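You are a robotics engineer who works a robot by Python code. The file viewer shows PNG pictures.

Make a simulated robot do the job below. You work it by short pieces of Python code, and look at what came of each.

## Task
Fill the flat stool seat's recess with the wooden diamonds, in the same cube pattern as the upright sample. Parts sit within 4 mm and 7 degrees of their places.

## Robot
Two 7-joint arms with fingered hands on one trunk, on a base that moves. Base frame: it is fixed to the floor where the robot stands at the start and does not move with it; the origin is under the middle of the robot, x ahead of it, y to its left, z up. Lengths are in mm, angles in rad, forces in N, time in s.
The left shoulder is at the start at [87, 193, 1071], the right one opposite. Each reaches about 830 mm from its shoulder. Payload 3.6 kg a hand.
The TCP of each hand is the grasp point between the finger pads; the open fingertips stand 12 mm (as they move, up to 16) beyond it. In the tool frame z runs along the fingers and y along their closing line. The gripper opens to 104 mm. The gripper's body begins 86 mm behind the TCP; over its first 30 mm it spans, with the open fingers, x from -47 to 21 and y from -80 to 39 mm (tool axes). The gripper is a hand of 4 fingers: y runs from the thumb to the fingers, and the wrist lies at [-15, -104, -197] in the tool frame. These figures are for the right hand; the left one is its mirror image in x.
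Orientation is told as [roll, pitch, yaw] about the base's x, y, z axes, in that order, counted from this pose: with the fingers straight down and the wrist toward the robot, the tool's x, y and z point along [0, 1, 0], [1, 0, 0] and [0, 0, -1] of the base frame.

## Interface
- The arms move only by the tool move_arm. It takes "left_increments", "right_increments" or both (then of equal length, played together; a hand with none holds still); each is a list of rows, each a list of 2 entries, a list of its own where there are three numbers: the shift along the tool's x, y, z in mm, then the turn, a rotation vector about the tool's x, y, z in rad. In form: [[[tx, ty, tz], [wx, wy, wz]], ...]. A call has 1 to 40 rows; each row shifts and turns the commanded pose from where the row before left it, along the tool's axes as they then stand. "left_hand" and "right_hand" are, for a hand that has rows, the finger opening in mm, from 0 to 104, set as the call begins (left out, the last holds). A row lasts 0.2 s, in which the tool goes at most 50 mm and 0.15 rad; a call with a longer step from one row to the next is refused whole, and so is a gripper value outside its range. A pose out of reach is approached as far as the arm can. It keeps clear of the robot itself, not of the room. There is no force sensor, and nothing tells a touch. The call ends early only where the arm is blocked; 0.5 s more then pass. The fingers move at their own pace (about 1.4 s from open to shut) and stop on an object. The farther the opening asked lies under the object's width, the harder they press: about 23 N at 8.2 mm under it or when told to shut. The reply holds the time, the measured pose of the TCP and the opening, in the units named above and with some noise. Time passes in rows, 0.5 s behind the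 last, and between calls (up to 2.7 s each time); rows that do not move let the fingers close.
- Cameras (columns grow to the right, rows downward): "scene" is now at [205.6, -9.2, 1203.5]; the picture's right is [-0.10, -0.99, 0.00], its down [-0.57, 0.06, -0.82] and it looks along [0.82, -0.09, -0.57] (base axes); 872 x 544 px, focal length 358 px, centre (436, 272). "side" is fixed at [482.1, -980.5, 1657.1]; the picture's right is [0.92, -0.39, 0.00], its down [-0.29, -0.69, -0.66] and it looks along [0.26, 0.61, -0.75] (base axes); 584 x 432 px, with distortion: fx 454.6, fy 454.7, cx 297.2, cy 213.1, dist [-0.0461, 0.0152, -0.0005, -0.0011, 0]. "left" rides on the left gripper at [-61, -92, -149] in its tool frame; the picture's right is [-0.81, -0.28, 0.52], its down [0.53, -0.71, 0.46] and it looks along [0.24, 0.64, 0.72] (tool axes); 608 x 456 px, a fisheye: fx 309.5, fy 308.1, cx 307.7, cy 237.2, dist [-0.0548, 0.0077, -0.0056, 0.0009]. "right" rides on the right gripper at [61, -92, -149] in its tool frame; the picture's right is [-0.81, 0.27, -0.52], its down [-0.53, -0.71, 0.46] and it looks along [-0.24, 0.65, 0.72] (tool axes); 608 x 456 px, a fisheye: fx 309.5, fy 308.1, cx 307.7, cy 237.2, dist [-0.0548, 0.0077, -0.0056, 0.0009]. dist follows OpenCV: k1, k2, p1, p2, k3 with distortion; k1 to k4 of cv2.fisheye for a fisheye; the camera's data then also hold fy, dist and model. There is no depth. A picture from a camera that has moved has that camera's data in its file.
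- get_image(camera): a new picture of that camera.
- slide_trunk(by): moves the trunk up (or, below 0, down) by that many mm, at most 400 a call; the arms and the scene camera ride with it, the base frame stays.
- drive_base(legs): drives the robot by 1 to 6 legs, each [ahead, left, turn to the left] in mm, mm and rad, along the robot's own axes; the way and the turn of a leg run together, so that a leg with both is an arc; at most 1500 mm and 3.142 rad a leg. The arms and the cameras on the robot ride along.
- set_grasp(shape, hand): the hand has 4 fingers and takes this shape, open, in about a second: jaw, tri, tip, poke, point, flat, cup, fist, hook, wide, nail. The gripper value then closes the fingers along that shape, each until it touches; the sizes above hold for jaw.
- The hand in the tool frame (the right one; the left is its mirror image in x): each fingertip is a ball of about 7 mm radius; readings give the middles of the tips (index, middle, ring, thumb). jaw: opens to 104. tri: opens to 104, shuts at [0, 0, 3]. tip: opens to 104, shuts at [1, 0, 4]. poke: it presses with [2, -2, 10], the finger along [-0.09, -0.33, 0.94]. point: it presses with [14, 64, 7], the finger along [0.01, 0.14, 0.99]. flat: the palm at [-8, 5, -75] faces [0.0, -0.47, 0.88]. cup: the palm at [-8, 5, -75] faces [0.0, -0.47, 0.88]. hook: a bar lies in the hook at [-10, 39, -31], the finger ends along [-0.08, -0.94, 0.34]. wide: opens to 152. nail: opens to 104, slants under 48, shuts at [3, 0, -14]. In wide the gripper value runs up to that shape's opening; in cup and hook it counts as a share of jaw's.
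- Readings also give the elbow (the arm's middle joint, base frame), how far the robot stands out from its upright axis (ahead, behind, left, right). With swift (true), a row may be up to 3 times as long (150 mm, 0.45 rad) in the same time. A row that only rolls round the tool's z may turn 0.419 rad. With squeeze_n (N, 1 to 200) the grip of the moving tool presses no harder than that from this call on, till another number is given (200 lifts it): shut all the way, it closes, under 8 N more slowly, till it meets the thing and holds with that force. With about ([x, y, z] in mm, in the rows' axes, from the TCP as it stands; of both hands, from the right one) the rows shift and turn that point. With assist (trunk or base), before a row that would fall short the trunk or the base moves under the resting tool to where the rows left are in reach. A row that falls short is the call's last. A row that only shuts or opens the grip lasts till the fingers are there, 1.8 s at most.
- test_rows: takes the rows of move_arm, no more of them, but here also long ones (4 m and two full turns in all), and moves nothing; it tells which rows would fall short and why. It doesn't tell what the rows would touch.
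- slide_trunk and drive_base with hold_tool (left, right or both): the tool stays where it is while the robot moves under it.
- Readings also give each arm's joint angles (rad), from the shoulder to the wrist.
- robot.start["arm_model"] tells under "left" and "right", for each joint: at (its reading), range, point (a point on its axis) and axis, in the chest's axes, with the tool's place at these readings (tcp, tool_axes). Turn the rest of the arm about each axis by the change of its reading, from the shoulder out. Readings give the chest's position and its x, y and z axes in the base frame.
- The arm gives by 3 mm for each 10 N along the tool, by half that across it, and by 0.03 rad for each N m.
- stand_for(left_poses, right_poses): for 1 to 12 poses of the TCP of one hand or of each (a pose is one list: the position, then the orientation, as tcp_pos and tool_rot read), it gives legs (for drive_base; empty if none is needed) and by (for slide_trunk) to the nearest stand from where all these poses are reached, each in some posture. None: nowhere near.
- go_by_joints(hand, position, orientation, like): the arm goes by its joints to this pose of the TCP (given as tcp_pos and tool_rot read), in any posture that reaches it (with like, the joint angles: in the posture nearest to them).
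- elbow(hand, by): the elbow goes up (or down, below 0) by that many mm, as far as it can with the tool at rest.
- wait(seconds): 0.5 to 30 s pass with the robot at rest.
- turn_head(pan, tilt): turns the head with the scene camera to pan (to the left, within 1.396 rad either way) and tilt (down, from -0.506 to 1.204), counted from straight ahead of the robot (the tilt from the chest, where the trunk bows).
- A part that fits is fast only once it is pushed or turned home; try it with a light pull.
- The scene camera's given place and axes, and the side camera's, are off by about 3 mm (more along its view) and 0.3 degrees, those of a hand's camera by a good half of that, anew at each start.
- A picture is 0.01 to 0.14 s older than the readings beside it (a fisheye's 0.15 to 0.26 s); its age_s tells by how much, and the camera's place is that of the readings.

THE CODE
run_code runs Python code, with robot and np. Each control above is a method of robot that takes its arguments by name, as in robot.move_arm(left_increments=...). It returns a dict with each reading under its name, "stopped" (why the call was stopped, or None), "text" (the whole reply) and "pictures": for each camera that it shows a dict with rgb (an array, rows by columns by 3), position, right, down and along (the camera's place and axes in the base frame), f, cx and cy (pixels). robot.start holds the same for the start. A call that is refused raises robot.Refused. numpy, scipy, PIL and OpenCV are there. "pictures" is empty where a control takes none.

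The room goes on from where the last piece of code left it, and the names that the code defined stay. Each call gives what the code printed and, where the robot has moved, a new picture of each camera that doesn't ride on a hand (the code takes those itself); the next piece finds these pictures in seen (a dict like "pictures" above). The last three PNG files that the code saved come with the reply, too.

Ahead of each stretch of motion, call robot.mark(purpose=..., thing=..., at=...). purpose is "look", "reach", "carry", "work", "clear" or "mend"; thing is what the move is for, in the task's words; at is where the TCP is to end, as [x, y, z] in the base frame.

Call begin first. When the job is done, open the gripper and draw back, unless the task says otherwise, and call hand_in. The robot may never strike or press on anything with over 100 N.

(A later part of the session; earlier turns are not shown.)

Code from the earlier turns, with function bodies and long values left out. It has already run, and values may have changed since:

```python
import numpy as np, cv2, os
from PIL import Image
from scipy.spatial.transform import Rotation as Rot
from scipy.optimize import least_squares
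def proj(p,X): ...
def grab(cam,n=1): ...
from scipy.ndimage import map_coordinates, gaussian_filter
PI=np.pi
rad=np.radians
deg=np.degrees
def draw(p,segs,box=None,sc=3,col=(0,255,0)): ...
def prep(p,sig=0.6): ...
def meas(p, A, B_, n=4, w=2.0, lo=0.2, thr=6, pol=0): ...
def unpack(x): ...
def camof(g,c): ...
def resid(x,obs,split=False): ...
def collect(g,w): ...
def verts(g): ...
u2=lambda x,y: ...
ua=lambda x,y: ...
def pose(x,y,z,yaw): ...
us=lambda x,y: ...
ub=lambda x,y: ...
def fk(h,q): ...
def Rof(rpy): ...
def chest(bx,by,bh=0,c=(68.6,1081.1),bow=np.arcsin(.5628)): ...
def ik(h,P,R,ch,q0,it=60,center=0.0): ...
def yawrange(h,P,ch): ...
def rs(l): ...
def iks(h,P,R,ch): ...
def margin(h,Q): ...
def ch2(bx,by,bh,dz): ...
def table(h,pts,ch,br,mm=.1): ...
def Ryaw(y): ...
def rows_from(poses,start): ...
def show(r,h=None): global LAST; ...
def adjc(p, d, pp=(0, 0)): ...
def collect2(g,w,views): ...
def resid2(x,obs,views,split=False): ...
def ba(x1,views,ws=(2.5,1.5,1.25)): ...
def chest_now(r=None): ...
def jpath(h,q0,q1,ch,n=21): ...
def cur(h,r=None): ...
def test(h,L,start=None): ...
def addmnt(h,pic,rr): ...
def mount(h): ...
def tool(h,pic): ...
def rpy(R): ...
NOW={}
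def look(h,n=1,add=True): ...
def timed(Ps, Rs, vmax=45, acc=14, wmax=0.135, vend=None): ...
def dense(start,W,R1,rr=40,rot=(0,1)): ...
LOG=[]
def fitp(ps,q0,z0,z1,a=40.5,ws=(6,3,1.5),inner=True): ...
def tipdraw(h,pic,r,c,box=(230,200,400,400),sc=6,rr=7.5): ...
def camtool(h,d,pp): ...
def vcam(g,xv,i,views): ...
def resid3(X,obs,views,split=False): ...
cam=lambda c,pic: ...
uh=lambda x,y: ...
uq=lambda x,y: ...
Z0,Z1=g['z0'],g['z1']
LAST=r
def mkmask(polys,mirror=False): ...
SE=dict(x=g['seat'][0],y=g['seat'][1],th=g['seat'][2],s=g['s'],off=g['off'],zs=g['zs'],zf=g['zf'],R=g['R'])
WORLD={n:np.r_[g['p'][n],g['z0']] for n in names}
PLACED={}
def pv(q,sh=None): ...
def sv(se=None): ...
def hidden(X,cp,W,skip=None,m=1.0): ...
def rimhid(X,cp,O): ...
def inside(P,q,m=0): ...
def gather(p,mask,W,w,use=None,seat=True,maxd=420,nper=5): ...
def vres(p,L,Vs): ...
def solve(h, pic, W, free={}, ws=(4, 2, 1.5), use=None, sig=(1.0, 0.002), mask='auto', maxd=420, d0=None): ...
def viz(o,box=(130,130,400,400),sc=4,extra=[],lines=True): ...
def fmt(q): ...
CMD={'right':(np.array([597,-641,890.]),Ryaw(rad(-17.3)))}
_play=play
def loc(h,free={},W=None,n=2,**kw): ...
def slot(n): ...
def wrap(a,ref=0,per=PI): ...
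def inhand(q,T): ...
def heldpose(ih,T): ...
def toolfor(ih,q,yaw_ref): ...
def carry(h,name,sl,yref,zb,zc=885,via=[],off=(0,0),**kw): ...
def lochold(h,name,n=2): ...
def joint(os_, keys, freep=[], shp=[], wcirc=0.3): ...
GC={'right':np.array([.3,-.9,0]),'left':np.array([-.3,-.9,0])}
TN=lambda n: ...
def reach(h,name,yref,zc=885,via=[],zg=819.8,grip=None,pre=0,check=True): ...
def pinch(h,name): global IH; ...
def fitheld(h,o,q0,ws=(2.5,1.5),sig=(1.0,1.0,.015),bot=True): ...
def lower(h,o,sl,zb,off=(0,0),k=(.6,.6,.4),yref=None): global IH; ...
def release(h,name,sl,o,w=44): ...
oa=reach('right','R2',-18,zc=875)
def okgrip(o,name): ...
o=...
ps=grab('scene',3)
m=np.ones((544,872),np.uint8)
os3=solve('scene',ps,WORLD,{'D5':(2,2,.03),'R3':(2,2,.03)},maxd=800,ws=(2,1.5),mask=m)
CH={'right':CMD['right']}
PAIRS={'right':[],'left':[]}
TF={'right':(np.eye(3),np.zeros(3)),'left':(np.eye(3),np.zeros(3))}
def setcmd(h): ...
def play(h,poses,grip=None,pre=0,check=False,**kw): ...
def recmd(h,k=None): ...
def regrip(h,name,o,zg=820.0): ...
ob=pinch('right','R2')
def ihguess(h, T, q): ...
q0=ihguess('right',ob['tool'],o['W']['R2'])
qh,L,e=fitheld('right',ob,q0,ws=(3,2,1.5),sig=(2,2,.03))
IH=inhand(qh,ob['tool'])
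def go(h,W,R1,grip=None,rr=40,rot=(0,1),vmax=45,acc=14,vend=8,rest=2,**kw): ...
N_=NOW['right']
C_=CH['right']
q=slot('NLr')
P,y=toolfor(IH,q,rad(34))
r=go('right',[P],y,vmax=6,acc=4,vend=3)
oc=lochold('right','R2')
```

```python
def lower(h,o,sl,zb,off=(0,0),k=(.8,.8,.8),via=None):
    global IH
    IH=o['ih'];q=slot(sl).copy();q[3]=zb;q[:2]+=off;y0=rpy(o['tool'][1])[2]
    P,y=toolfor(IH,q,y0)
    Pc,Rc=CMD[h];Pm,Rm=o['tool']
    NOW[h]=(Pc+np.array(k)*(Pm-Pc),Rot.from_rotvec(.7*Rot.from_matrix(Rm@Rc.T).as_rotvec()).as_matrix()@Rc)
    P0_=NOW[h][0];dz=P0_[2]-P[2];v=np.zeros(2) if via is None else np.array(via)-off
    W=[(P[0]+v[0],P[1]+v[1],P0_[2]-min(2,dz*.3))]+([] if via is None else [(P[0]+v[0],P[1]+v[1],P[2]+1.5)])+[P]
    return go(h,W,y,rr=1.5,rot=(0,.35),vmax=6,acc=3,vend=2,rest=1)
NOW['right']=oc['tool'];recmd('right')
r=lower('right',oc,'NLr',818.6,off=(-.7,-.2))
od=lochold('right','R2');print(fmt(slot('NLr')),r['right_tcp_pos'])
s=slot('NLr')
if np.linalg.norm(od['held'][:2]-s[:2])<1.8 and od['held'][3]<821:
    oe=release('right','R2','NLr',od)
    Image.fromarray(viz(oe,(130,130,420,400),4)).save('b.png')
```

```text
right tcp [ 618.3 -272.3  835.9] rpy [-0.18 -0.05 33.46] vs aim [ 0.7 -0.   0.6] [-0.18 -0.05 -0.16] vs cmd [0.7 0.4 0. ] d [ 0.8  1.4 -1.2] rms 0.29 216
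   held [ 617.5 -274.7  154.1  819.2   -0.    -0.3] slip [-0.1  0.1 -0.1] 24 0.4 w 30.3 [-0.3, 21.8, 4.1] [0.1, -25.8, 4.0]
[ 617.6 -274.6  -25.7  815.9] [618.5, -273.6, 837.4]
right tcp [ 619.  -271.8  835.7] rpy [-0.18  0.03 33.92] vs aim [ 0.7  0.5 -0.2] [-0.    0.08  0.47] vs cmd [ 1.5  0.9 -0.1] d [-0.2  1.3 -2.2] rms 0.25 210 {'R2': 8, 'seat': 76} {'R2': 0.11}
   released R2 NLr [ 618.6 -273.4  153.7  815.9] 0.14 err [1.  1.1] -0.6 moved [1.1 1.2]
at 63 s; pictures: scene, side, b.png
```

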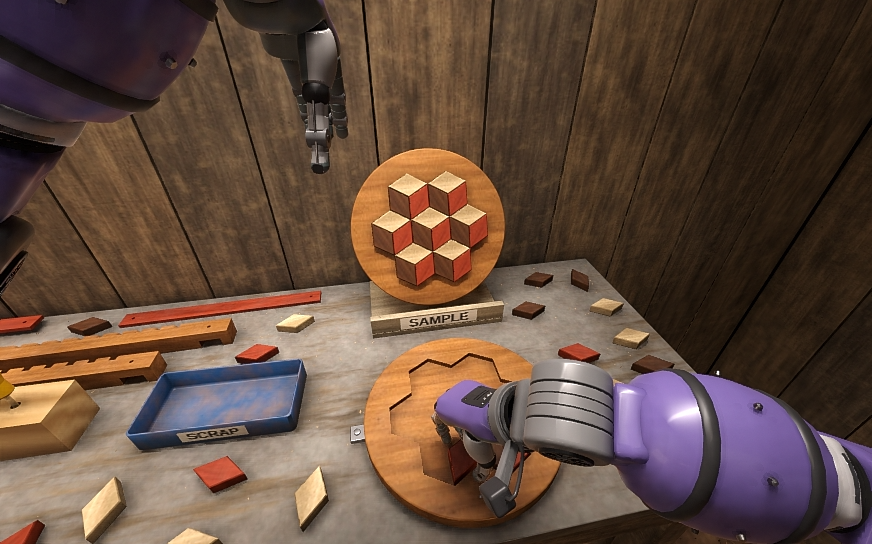

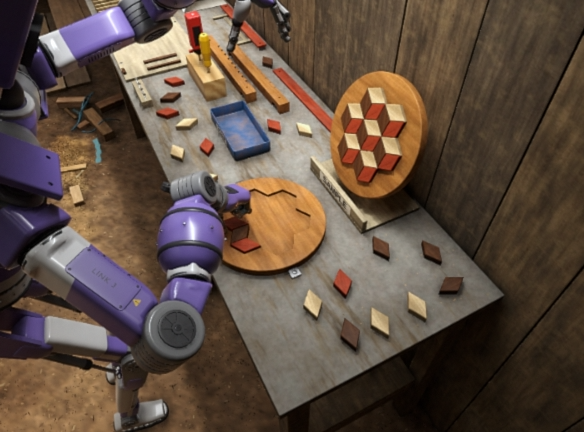

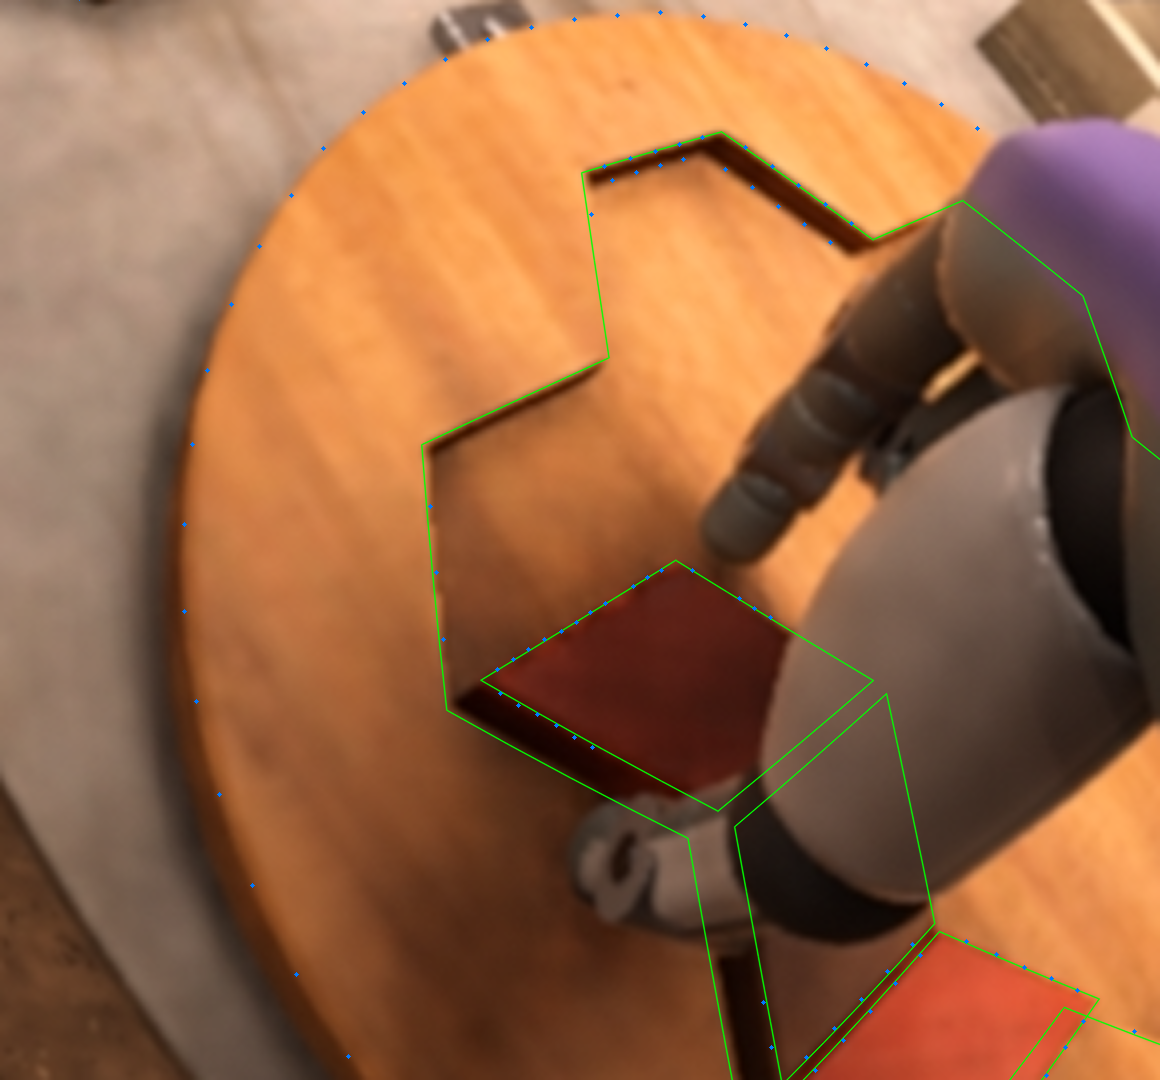

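```python
def tst(h,name,yp,sl,ys,start=None):
    q=WORLD[name];s=slot(sl);st=start or NOW[h]
    L=[(st[0][0],st[0][1],max(885,st[0][2]),deg(rpy(st[1])[2])),(q[0],q[1],885,yp),(q[0],q[1],819,yp),(q[0],q[1],885,yp),((q[0]+s[0])/2,(q[1]+s[1])/2,885,(yp+ys)/2),(s[0],s[1],885,ys),(s[0],s[1],835,ys)]
    print(h,name,yp,sl,ys,test(h,L,st)[:230])
tst('right','D4',23,'NLd',-26);tst('right','L3',20,'NLl',34);tst('right','L3',-40,'NLl',-26);tst('right','D3',-27,'H0d',94);tst('right','D3',-27,'H0d',-86);tst('right','L2',-29,'NRl',-26)
NOW['left']=cur('left')
for a in[('L4',-69,'NRl',34),('L4',51,'NRl',-26),('L5',-22,'NRl',-26),('L6',-51,'Ll',34),('L6',69,'Ll',-26),('L6',-111,'Ll',-26),('R4',20,'H0r',-86),('R4',-40,'H0r',34),('R5',-80,'H0r',-86),('R5',40,'Lr',34),('R6',30,'FLr',34),('R6',-90,'FLr',-86),('D6',-52,'Ld',-26),('D6',-52,'NLd',-26),('L4',51,'H0l',-26),('L4',-129,'H0l',-26)]: tst('left',*a)
```

```text
right D4 23 NLd -26 every row is in reach
right L3 20 NLl 34 every row is in reach
right L3 -40 NLl -26 every row is in reach
right D3 -27 H0d 94 every row is in reach
right D3 -27 H0d -86 every row is in reach
right L2 -29 NRl -26 every row is in reach
left L4 -69 NRl 34 left hand would fall short: row 6, 7 (row 6: the arm would meet the other arm; short by 93.0 mm and 0.646 rad; the last pose is in reach with the trunk moved by -100.0 mm; with assist the robot looks for a place from which the row
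left L4 51 NRl -26 left hand would fall short: row 6, 7 (row 6: the arm would meet the other arm; short by 115.0 mm and 0.611 rad; the last pose is in reach with the trunk moved by -100.0 mm; with assist the robot looks for a place from which the ro
left L5 -22 NRl -26 left hand would fall short: row 6, 7 (row 6: the arm would meet the other arm; short by 47.0 mm and 0.0 rad; the last pose is in reach with the trunk moved by -100.0 mm; with assist the robot looks for a place from which the rows 
left L6 -51 Ll 34 every row is in reach
left L6 69 Ll -26 every row is in reach
left L6 -111 Ll -26 every row is in reach
left R4 20 H0r -86 every row is in reach
left R4 -40 H0r 34 left hand would fall short: row 6, 7 (row 6: the arm would meet the other arm; short by 39.0 mm and 0.14 rad; the last pose is in reach with the trunk moved by -50.0 mm; with assist the robot looks for a place from which the rows 
left R5 -80 H0r -86 every row is in reach
left R5 40 Lr 34 left hand would fall short: row 7 (row 7: the arm would meet the other arm; short by 16.0 mm and 0.0 rad; the last pose is in reach with the trunk moved by -50.0 mm; with assist the robot looks for a place from which the rows are 
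left R6 30 FLr 34 every row is in reach
left R6 -90 FLr -86 left hand would fall short: row 2, 3, 4, 5 (row 2: the arm is stretched; short by 78.0 mm and 0.175 rad; another posture of the arm reaches the last pose; with assist the robot looks for a place from which the rows are in reach)
left D6 -52 Ld -26 every row is in reach
left D6 -52 NLd -26 every row is in reach
left L4 51 H0l -26 every row is in reach
left L4 -129 H0l -26 every row is in reach
at 63 s; pictures: scene, side
```

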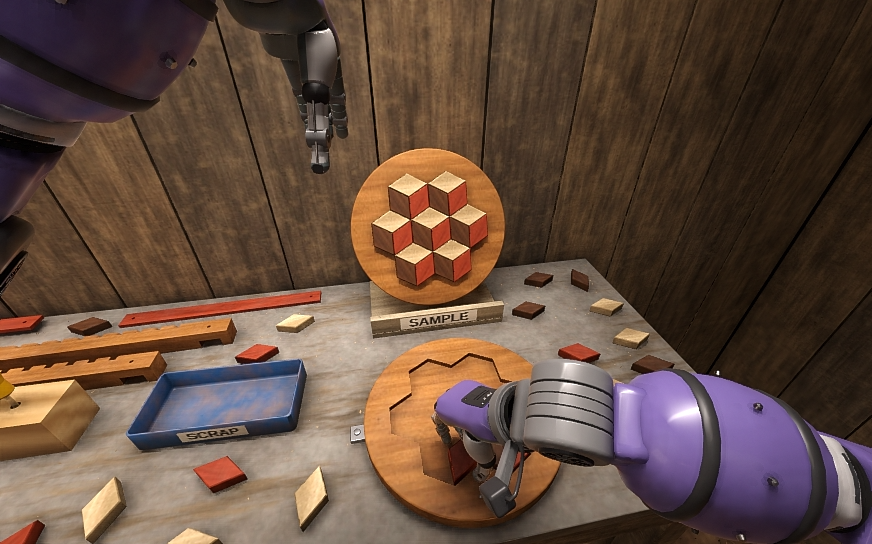

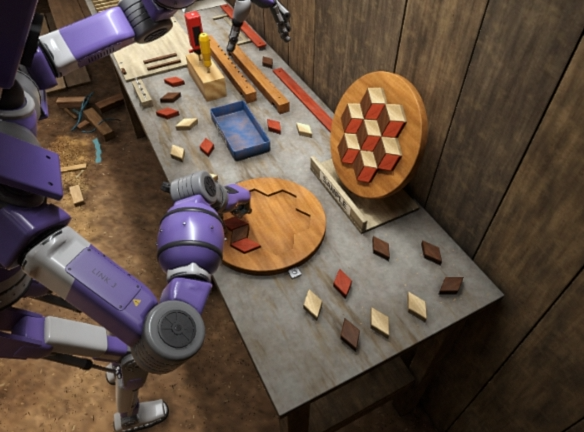

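```python
_sv=sv
def sv(se=None):
    V=_sv(se);return np.r_[V,(V[:18]+V[18:36])/2]
def line(p,A,B_,n,w,lo=.15,thr=12):
    fl=prep(p);f=fl[0]+fl[1]+fl[2] if 'gs' not in p else p['gs'];T=np.linspace(lo,1-lo,n);X=A+(B_-A)*T[:,None];uv=proj(p,X);d=proj(p,X+(B_-A)*.01)-uv
    d/=np.linalg.norm(d,axis=1)[:,None];nr=np.c_[d[:,1],-d[:,0]];ss=np.arange(-w-.25,w+.26,.25);out=[]
    for k in range(n):
        if not(6<uv[k,0]<f.shape[1]-7 and 6<uv[k,1]<f.shape[0]-7):continue
        sm=lambda o:map_coordinates(f,np.moveaxis((uv[k]+(ss[:,None,None]+o)*nr[k]+np.linspace(-2,2,5)[None,:,None]*d[k])[...,::-1],-1,0),order=1).mean(1)
        gq=(sm(2)+sm(-2))/2-sm(0);i=int(np.argmax(gq))
        if 0<i<len(ss)-1 and gq[i]>thr:
            den=gq[i-1]-2*gq[i]+gq[i+1];out.append((T[k],uv[k]+(ss[i]+.125*(gq[i-1]-gq[i+1])/den)*nr[k],nr[k],gq[i]))
    return out
_gather=gather
def gather(p,mask,W,w,use=None,seat=True,maxd=420,nper=5):
    L=_gather(p,mask,W,w,use,seat,maxd,nper);cp=p['position'];SV=sv();O=SV[:18,:2].astype(np.float32)
    L=[l[:6]+(l[6]*.5,) if l[0]=='seat' and l[1]<18 and l[6]==.4 else l for l in L]
    for i in range(18):
        j=(i+1)%18;d=SV[j]-SV[i];nin=np.array([-d[1],d[0]]);nin/=np.linalg.norm(nin);mid=(SV[i]+SV[j])/2;v=cp-mid
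        if np.linalg.norm(v)>maxd or v@p['along']>-40:continue
        wide=8*(nin@v[:2])/np.linalg.norm(v)*p['f']/np.linalg.norm(v)
        if .8<wide<=3 and not any(abs(W[m][3]-SE['zf'])<4 and inside(mid+np.r_[nin*6,0],W[m]) for m in W):
            for m in line(p,SV[108+i],SV[108+j],5,w):
                X=SV[108+i]+d*m[0];u_,v_=np.round(m[1]).astype(int)
                if(mask is None or mask[v_,u_]) and not hidden(X,cp,W):L.append(('seat',108+i,108+j,m[0],m[1],m[2],1.2))
    return L
def pinch(h,name,o0):
    global IH
    r=play(h,[],0,pre=1,squeeze_n=4)
    q0=ihguess(h,o0['tool'],o0['W'][name]);W=dict(WORLD);W[name]=q0
    o=loc(h,{},W,use=[k for k in W if k!=name]);qh,L,e=fitheld(h,o,q0,ws=(3.5,2,1.5),sig=(2,2,.03));IH=inhand(qh,o['tool']);o['W'][name]=qh;o['L']=o['L']+L
    print('   pinched',r[h+'_width'],fmt(q0),fmt(qh),len(L),round(e,2),'in tool',np.round(IH[0],1),r[h+'_fingertips'][0],r[h+'_fingertips'][3])
    o['ok']=e<.5 and len(L)>=14 and 27<r[h+'_width']<37 and abs(IH[0][1]+1.2)<2
    recmd(h);NOW[h]=CMD[h]
    return o
def fetch(h,name,yp,sl,ys,off=(0,0),zb=836,zc=878,via1=[],via2=[],zc2=885,**kw):
    global oa,ob,oc
    oa=reach(h,name,yp,zc=zc,via=via1,**kw)
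    if not okgrip(oa,name):
        Image.fromarray(viz(oa,BOX[h],4)).save('a.png');print('grip pose needs a look');return False
    WORLD[name]=oa['W'][name];ob=pinch(h,name,oa)
    if not ob['ok']:
        Image.fromarray(viz(ob,BOX[h],4)).save('a.png');print('pinch needs a look');return False
    return bring(h,name,sl,ys,off,zb,via2,zc2)
def bring(h,name,sl,ys,off=(0,0),zb=836,via=[],zc=885):
    global oc
    r=carry(h,name,sl,ys,zb,zc=zc,off=off,via=via);print('   elbow',r[h+'_elbow'],r[h+'_joint angles'])
    oc=lochold(h,name);recmd(h);s=slot(sl);print('   hover err',np.round(oc['held'][:2]-s[:2],1),round(deg(wrap(oc['held'][2]-s[2])),1))
    Image.fromarray(viz(oc,BOX[h],3.5)).save('b.png');return True
BOX={'right':(130,130,420,400),'left':(188,130,478,400)}
NOW['right']=oe['tool']
fetch('right','D4',23,'NLd',-26,off=(1,2.2))
```

```text
right tcp [ 749.3 -630.4  821.3] rpy [-0.17  0.29 23.14] vs aim [ 0.2 -0.8  1.5] [-0.17  0.29  0.39] vs cmd [ 0.2 -0.8  1.5] d [ 1.1  0.6 -0.7] rms 0.26 140 {'D4': 14, 'seat': 38} {'D4': 0.25}
   piece [ 748.  -629.5   82.6  800.6] map [ 748.1 -629.7   82.8  800.6] in tool [ 1.3 -0.8  4.3] elbow [374.3, -672.2, 1073.4] [1.283, 1.148, -0.922, 1.278, 1.597, -0.817, -0.487]
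grip pose needs a look
at 67 s; pictures: scene, side, a.png
```

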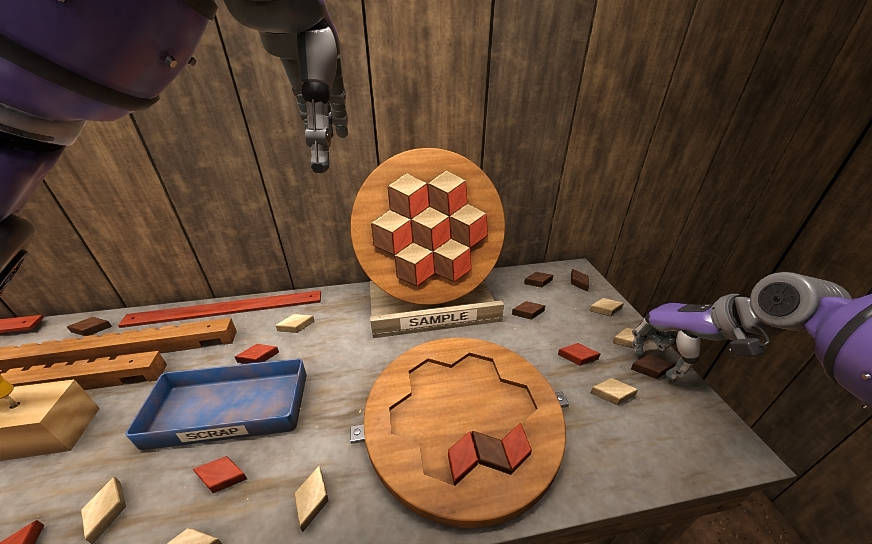

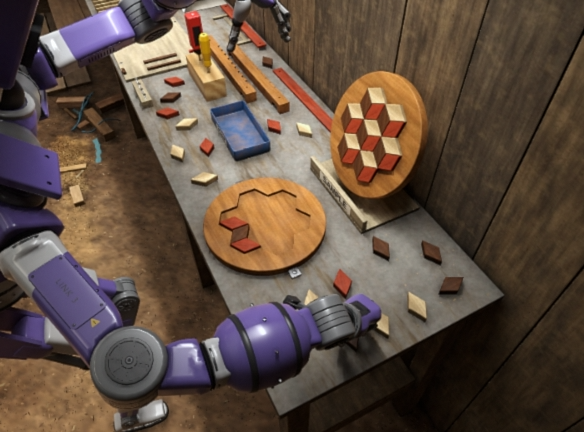

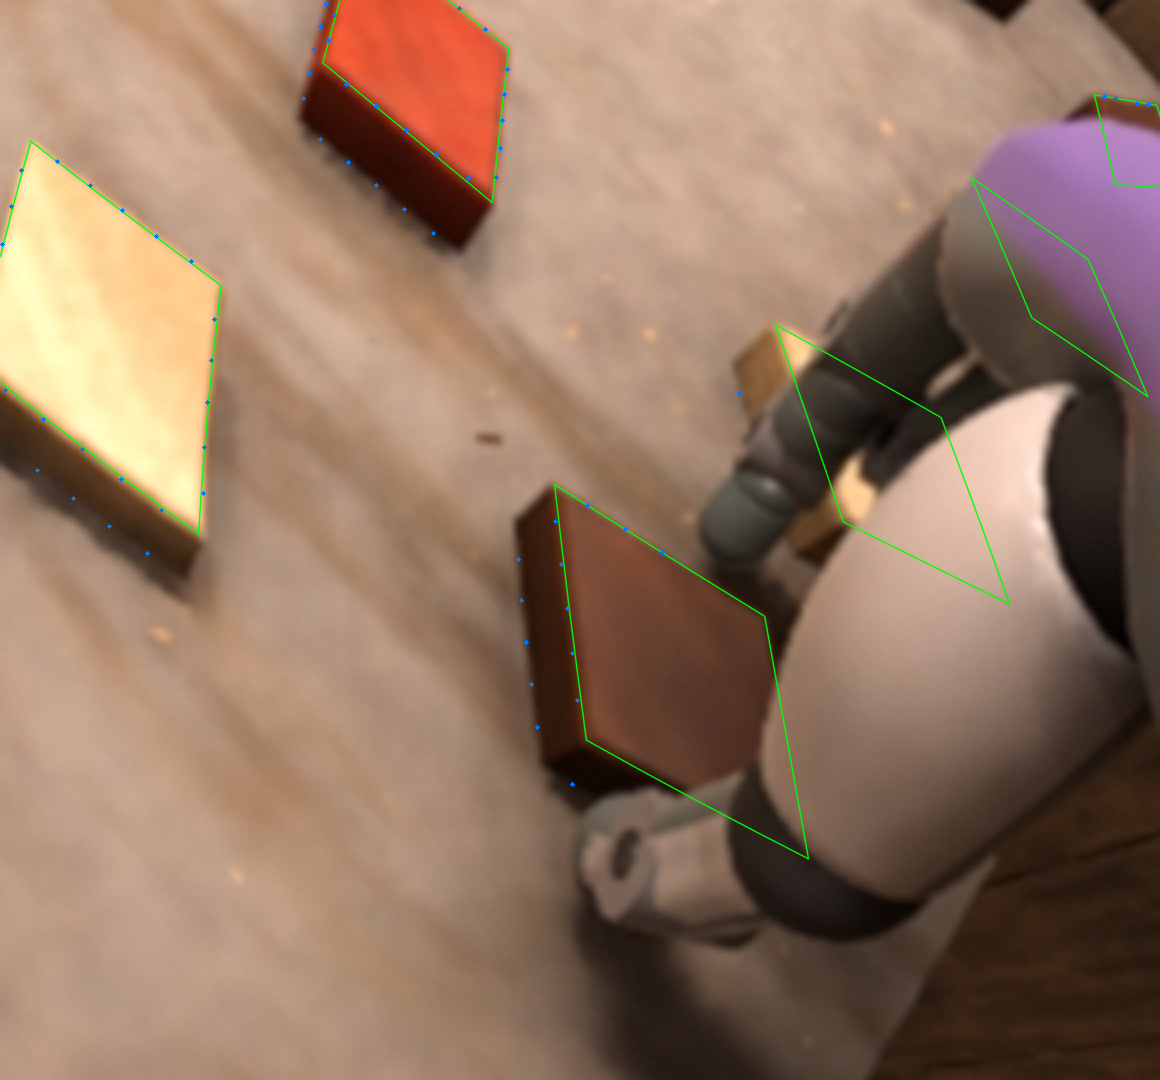

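```python
WORLD['D4']=oa['W']['D4'];ob=pinch('right','D4',oa)
Image.fromarray(viz(ob,(220,220,380,380),5)).save('a.png')
if ob['ok']: bring('right','D4','NLd',-26,off=(1,2.2))
```

```text
right tcp [ 749.4 -630.7  822.1] rpy [-0.2   0.28 23.08] vs aim [ 0.1 -0.4  0.8] [-0.03 -0.02 -0.06] vs cmd [ 0.3 -1.1  2.3] d [ 0.5  1.3 -0.5] rms 0.25 127 {'seat': 38} {}
   pinched 29.8 [ 747.8 -629.6   82.6  800.6] [ 747.  -629.5   82.1  800.6] 39 0.39 in tool [ 2.1 -1.8  5.1] [0.1, 21.1, 4.2] [-0.6, -22.9, 2.8]
   elbow [532.7, -502.2, 1055.0] [1.689, 0.435, -1.602, 2.164, 0.616, -1.936, 2.035]
right tcp [ 614.4 -241.3  856.9] rpy [ -0.08   0.09 -24.45] vs aim [-2.2 -2.6 -0.7] [-0.08  0.09  0.23] vs cmd [-2.2 -2.6 -0.7] d [ 0.9 -0.7  0.9] rms 0.24 146
   held [ 612.2 -238.1   34.5  835.3    0.    -0.2] slip [-1.4  0.6 -0. ] 5 0.29 w 0.0 [2.0, 3.0, 3.5] [-0.3, -6.7, 4.8]
   hover err [-2.7  0.1] 0.2
at 74 s; pictures: scene, side, a.png, b.png
```

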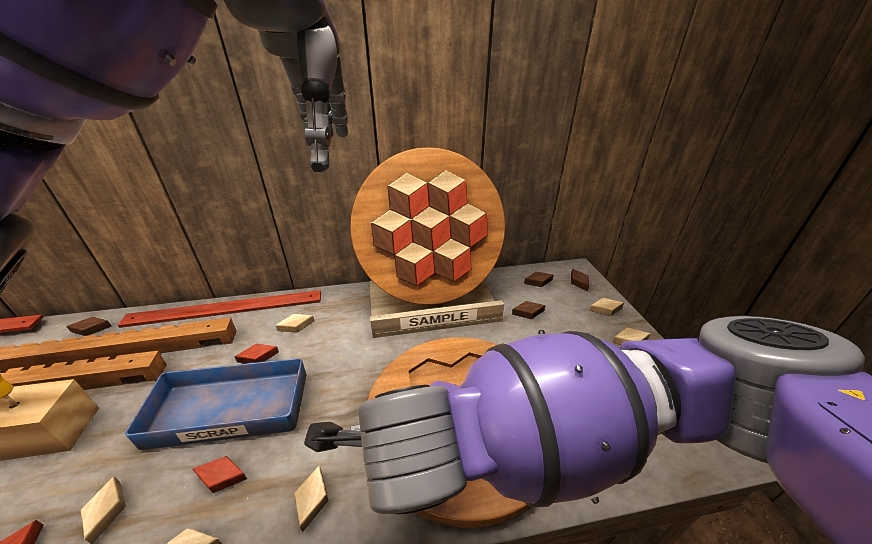

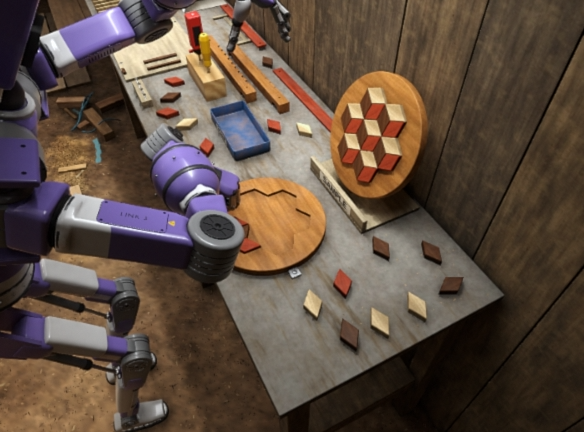

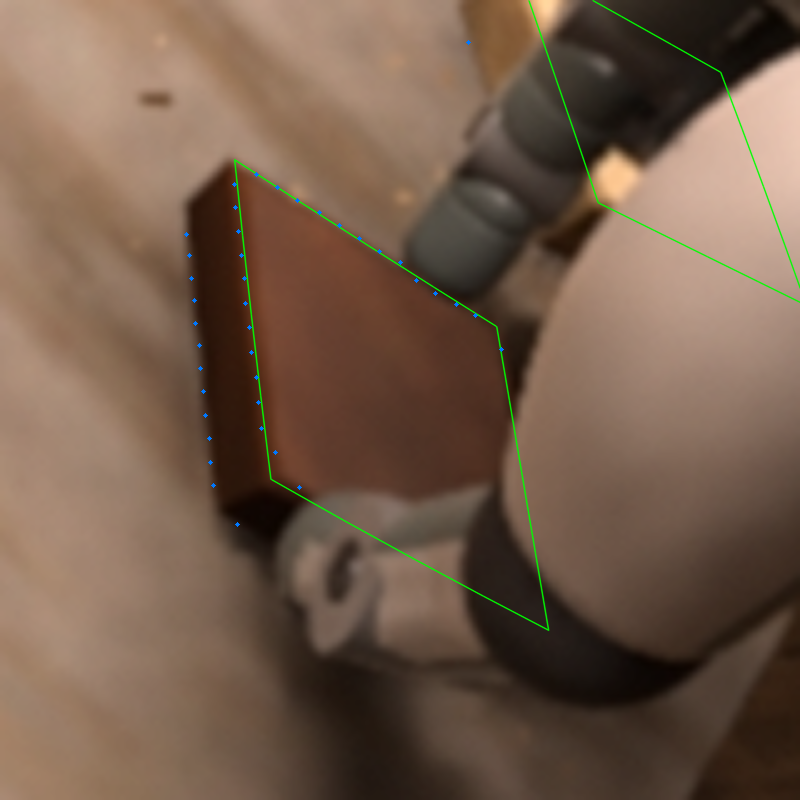

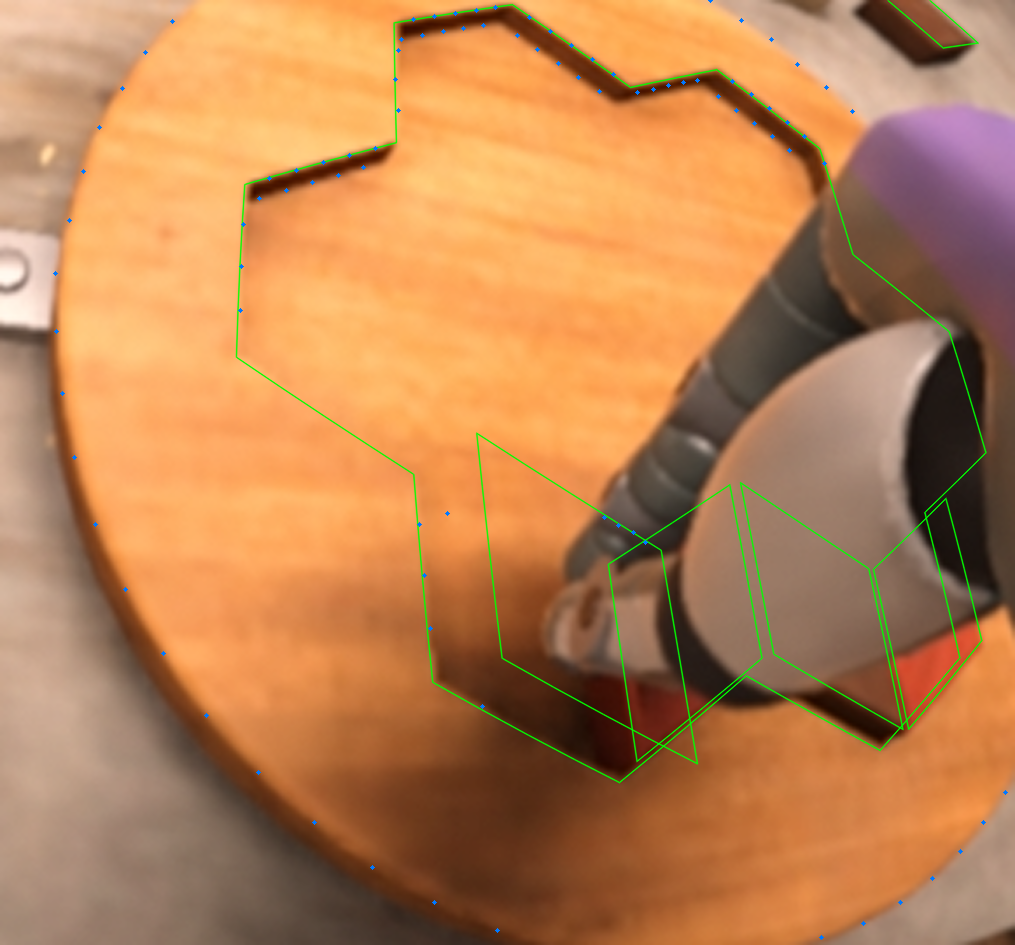

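```python
WORLD['D4']=np.r_[747.5,-629.5,rad(82.4),Z0]
def okgrip(o,name):
    ih=inhand(o['W'][name],o['tool'])[0]
    return abs(ih[0])<3.8 and abs(ih[1]+.9)<3.5 and -.8<ih[2]<2.9 and o['prms'][name]<.55 and o['cnt'][name]>=8
_pinch=pinch
def pinch(h,name,o0):
    o=_pinch(h,name,o0);ft=LAST[h+'_fingertips']
    o['ok']=o['ok'] and ft[0][1]-ft[3][1]>45.3 and IH[0][2]<3.2
    return o
_reach=reach
def reach(h,name,yref,zg=818.5,**kw): return _reach(h,name,yref,zg=zg,**kw)
NOW['right']=oc['tool']
fetch('right','L3',20,'NRl',34,off=(4.5,0),grip=46)
```

```text
right tcp [ 707.6 -538.1  818.1] rpy [ 0.03  0.13 19.85] vs aim [-0.1 -0.8 -0.4] [ 0.03  0.13 -0.07] vs cmd [-0.1 -0.8 -0.4] d [ 0.9 -0.1 -0.7] rms 0.32 188 {'L3': 14, 'seat': 92} {'L3': 0.26}
   piece [ 707.1 -536.6   80.1  800.6] map [ 706.7 -537.3   79.9  800.6] in tool [1.5 0.  1.1] elbow [362.2, -686.1, 1127.3] [1.756, 1.283, -1.686, 1.733, 1.25, -0.55, 0.248]
right tcp [ 707.7 -537.9  818.5] rpy [ 0.01  0.1  19.85] vs aim [0.1 0.1 0.4] [-0.02 -0.04 -0.  ] vs cmd [-0.  -0.7 -0. ] d [ 0.9  0.1 -0.7] rms 0.35 172 {'seat': 90} {}
   pinched 31.5 [ 706.  -537.    80.1  800.6] [ 705.7 -536.7   80.   800.6] 38 0.26 in tool [ 1.8 -1.4  1.5] [0.1, 21.8, 3.9] [-0.1, -24.5, 2.7]
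   elbow [442.7, -643.0, 1118.0] [1.822, 1.005, -1.686, 2.126, 0.845, -0.855, 0.768]
right tcp [ 660.1 -327.   852.6] rpy [-0.03  0.07 34.01] vs aim [ 0.3  0.3 -1.3] [-0.03  0.07 -0.15] vs cmd [ 0.3  0.3 -1.3] d [ 0.9  0.3 -1. ] rms 0.32 272
   held [ 657.8 -326.6   94.5  834.7   -0.    -0. ] slip [-0.2 -0.3  0.3] 37 0.29 w 31.4 [0.1, 21.8, 3.9] [-0.1, -24.5, 2.7]
   hover err [4.6 0. ] 0.2
at 83 s; pictures: scene, side, b.png
```

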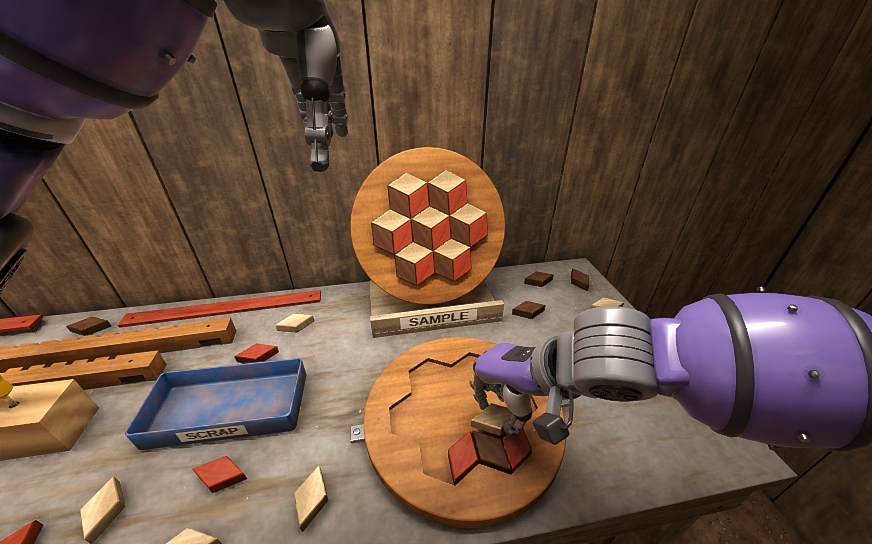

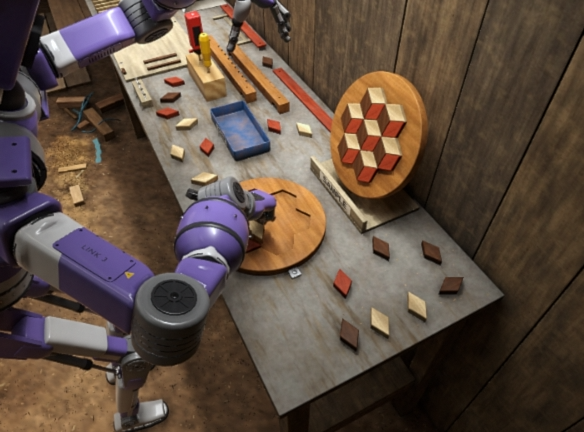

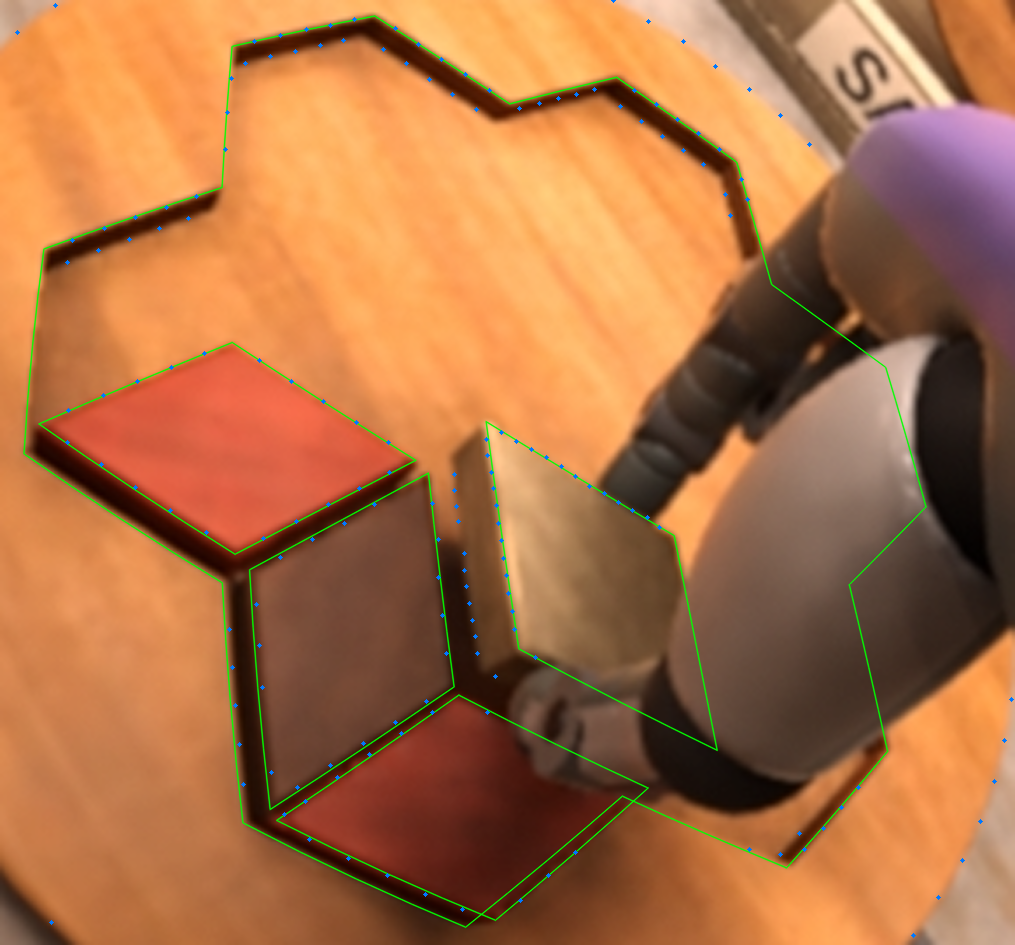

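```python
def survey(h,o,held=None,sg=(1,1,.02),upd=True):
    W=dict(WORLD)
    if held:W[held]=o['held']
    o2=solve(h,o['pic'],W,{n:sg for n in PLACED},use=list(WORLD),ws=(2.5,1.5),d0=o['d'])
    for k,n in enumerate(PLACED):
        q=o2['W'][n];s=slot(PLACED[n])
        if o2['cnt'][n]>=3:print('  ',PLACED[n],n,np.round(q[:2]-s[:2],1),round(deg(wrap(q[2]-s[2])),1),'was',np.round(WORLD[n][:2]-s[:2],1),o2['cnt'][n],o2['prms'][n],np.round(o2['sd'][6+3*k:8+3*k],1))
        if upd:WORLD[n]=q
    return o2
o2=survey('right',oc,'L3');print(o2['tool'][0]-oc['tool'][0])
def lower(h,o,sl,zt,off=(0,0),k=(.8,.8,.8),via=None,zvia=None):
    # zt: height of the TCP at the end; via: offset at which the diamond goes down before it slides to off
    global IH
    IH=o['ih'];q=slot(sl).copy();q[:2]+=off;y0=rpy(o['tool'][1])[2]
    P,y=toolfor(IH,q,y0);P[2]=zt
    Pc,Rc=CMD[h];Pm,Rm=o['tool']
    NOW[h]=(Pc+np.array(k)*(Pm-Pc),Rot.from_rotvec(.7*Rot.from_matrix(Rm@Rc.T).as_rotvec()).as_matrix()@Rc)
    P0_=NOW[h][0];dz=P0_[2]-P[2];v=np.zeros(2) if via is None else np.array(via)-off
    W=[(P[0]+v[0],P[1]+v[1],P0_[2]-min(2,dz*.3))]
    if via is not None:
        if zvia is None: W+=[(P[0]+v[0],P[1]+v[1],P[2]+1.)]
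        else: W+=[(P[0]+v[0],P[1]+v[1],zvia+1.5),(P[0],P[1],zvia)]
    return go(h,W+[P],y,rr=1.5,rot=(0,.3),vmax=4,acc=2.5,vend=1.5,rest=1)
r=lower('right',oc,'NRl',845.6,off=(-1.4,0),via=(4.2,0))
od=lochold('right','L3');s=slot('NRl');print(od['held'][:2]-s[:2],r['right_tcp_pos'])
o2=survey('right',od,'L3')
Image.fromarray(viz(od,BOX['right'],3.5,lines=False)).save('b.png')
```

```text
NRr R3 [ 1.  -1.2] 0.5 was [ 1.6 -1.2] 19 0.42 [0.4 0.2]
   NRd D5 [ 1.1 -0.5] -1.1 was [ 1.7 -0.9] 13 0.59 [0.3 0.3]
   NLr R2 [1.  1.4] -0.6 was [1.  1.1] 20 0.17 [0.3 0.2]
[-0.13738839  0.18406886  0.00264811]
right tcp [ 654.6 -327.4  846.1] rpy [-0.08  0.02 33.89] vs aim [ 0.6 -0.3  0.5] [-0.08  0.02  0.07] vs cmd [ 0.8 -0.  -0.4] d [ 0.7  0.9 -0.9] rms 0.29 239
   held [ 652.  -326.7   94.4  828.2   -0.    -0.1] slip [-0.2  0.2  0. ] 24 0.14 w 31.4 [0.1, 21.8, 3.9] [-0.1, -24.5, 2.7]
[-1.09071385 -0.05776976] [655.3, -328.9, 846.7]
   NRr R3 [ 0.3 -1.1] 0.4 was [ 1.  -1.2] 15 0.43 [0.4 0.2]
   NRd D5 [ 1.8 -0.1] -1.3 was [ 1.1 -0.5] 14 0.41 [0.4 0.3]
   NLr R2 [1.  1.5] -0.5 was [1.  1.4] 20 0.21 [0.3 0.2]
at 84 s; pictures: scene, side, b.png
```

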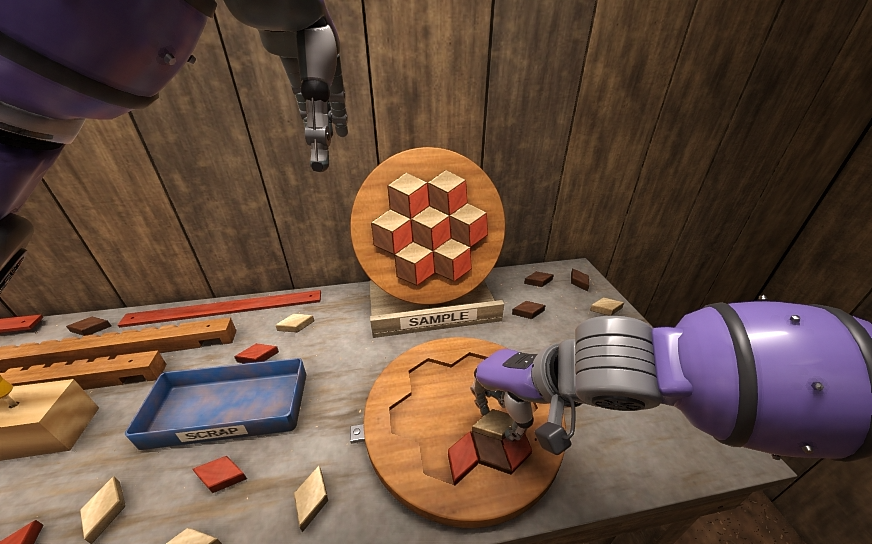

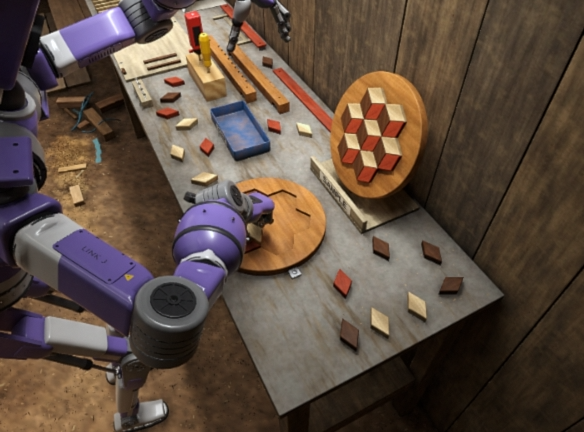

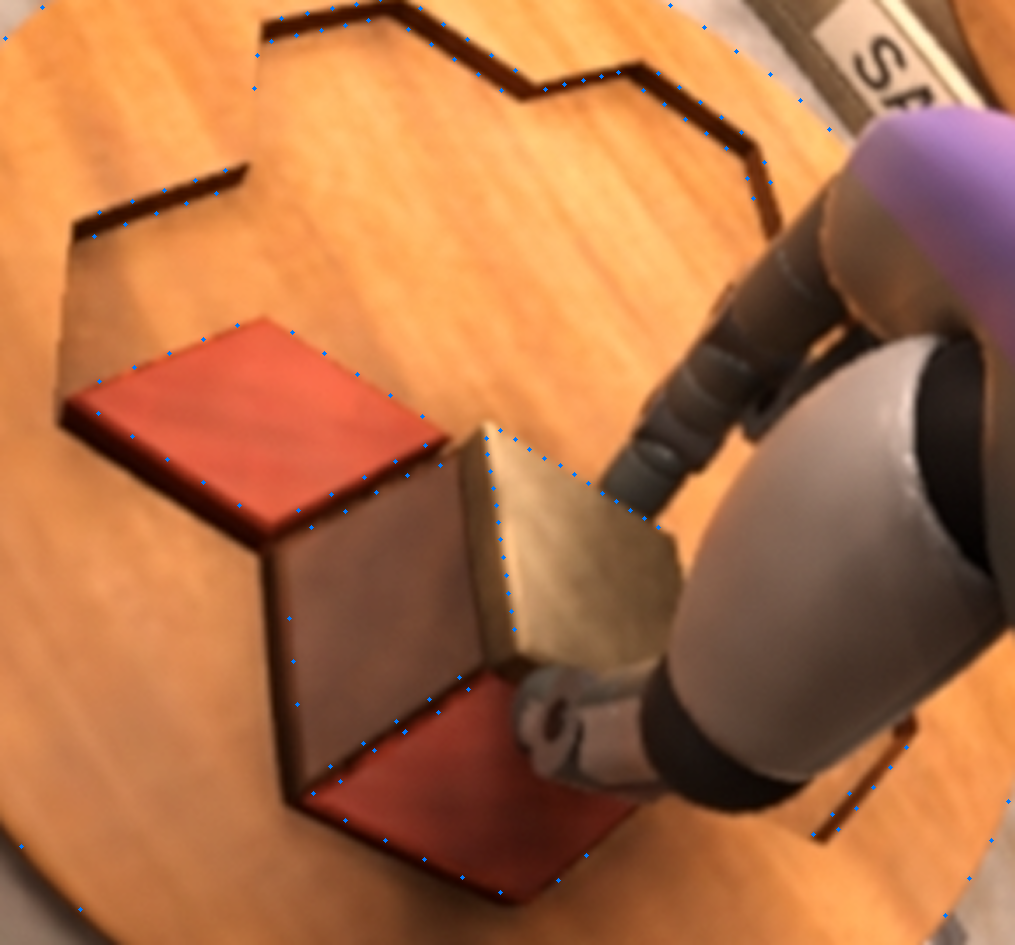

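```python
NOW['right']=od['tool']
oe=release('right','L3','NRl',od,w=41);print(LAST['right_fingertips'],LAST['right_width'])
o2=survey('right',oe,upd=False)
Image.fromarray(viz(oe,BOX['right'],3.5)).save('a.png')
Image.fromarray(draw(oe['c'],[],(130,200,350,400),5)).save('b.png')
```

```text
right tcp [ 654.5 -327.3  846. ] rpy [-0.07  0.07 33.88] vs aim [-0.2  0.1 -0.1] [ 0.01  0.05 -0.02] vs cmd [ 0.6  0.  -0.5] d [ 0.7  1.1 -1.1] rms 0.28 224 {'L3': 10, 'seat': 115} {'L3': 0.45}
   released L3 NRl [ 651.7 -326.8   94.3  815.9] 0.25 err [-1.4 -0.1] 0.0 moved [-0.4 -0.1]
[[0.1, 28.3, 3.4], [-8.6, -3.8, -47.8], [-24.8, -6.7, -56.7], [0.2, -28.6, 3.1]] 40.1
   NRr R3 [-0.1 -1. ] 0.2 was [ 0.3 -1.1] 14 0.31 [0.4 0.2]
   NRd D5 [1.8 0.2] -1.6 was [ 1.8 -0.1] 13 0.37 [0.5 0.2]
   NLr R2 [1.  1.5] -0.5 was [1.  1.5] 20 0.25 [0.3 0.2]
at 85 s; pictures: scene, side, a.png, b.png
```

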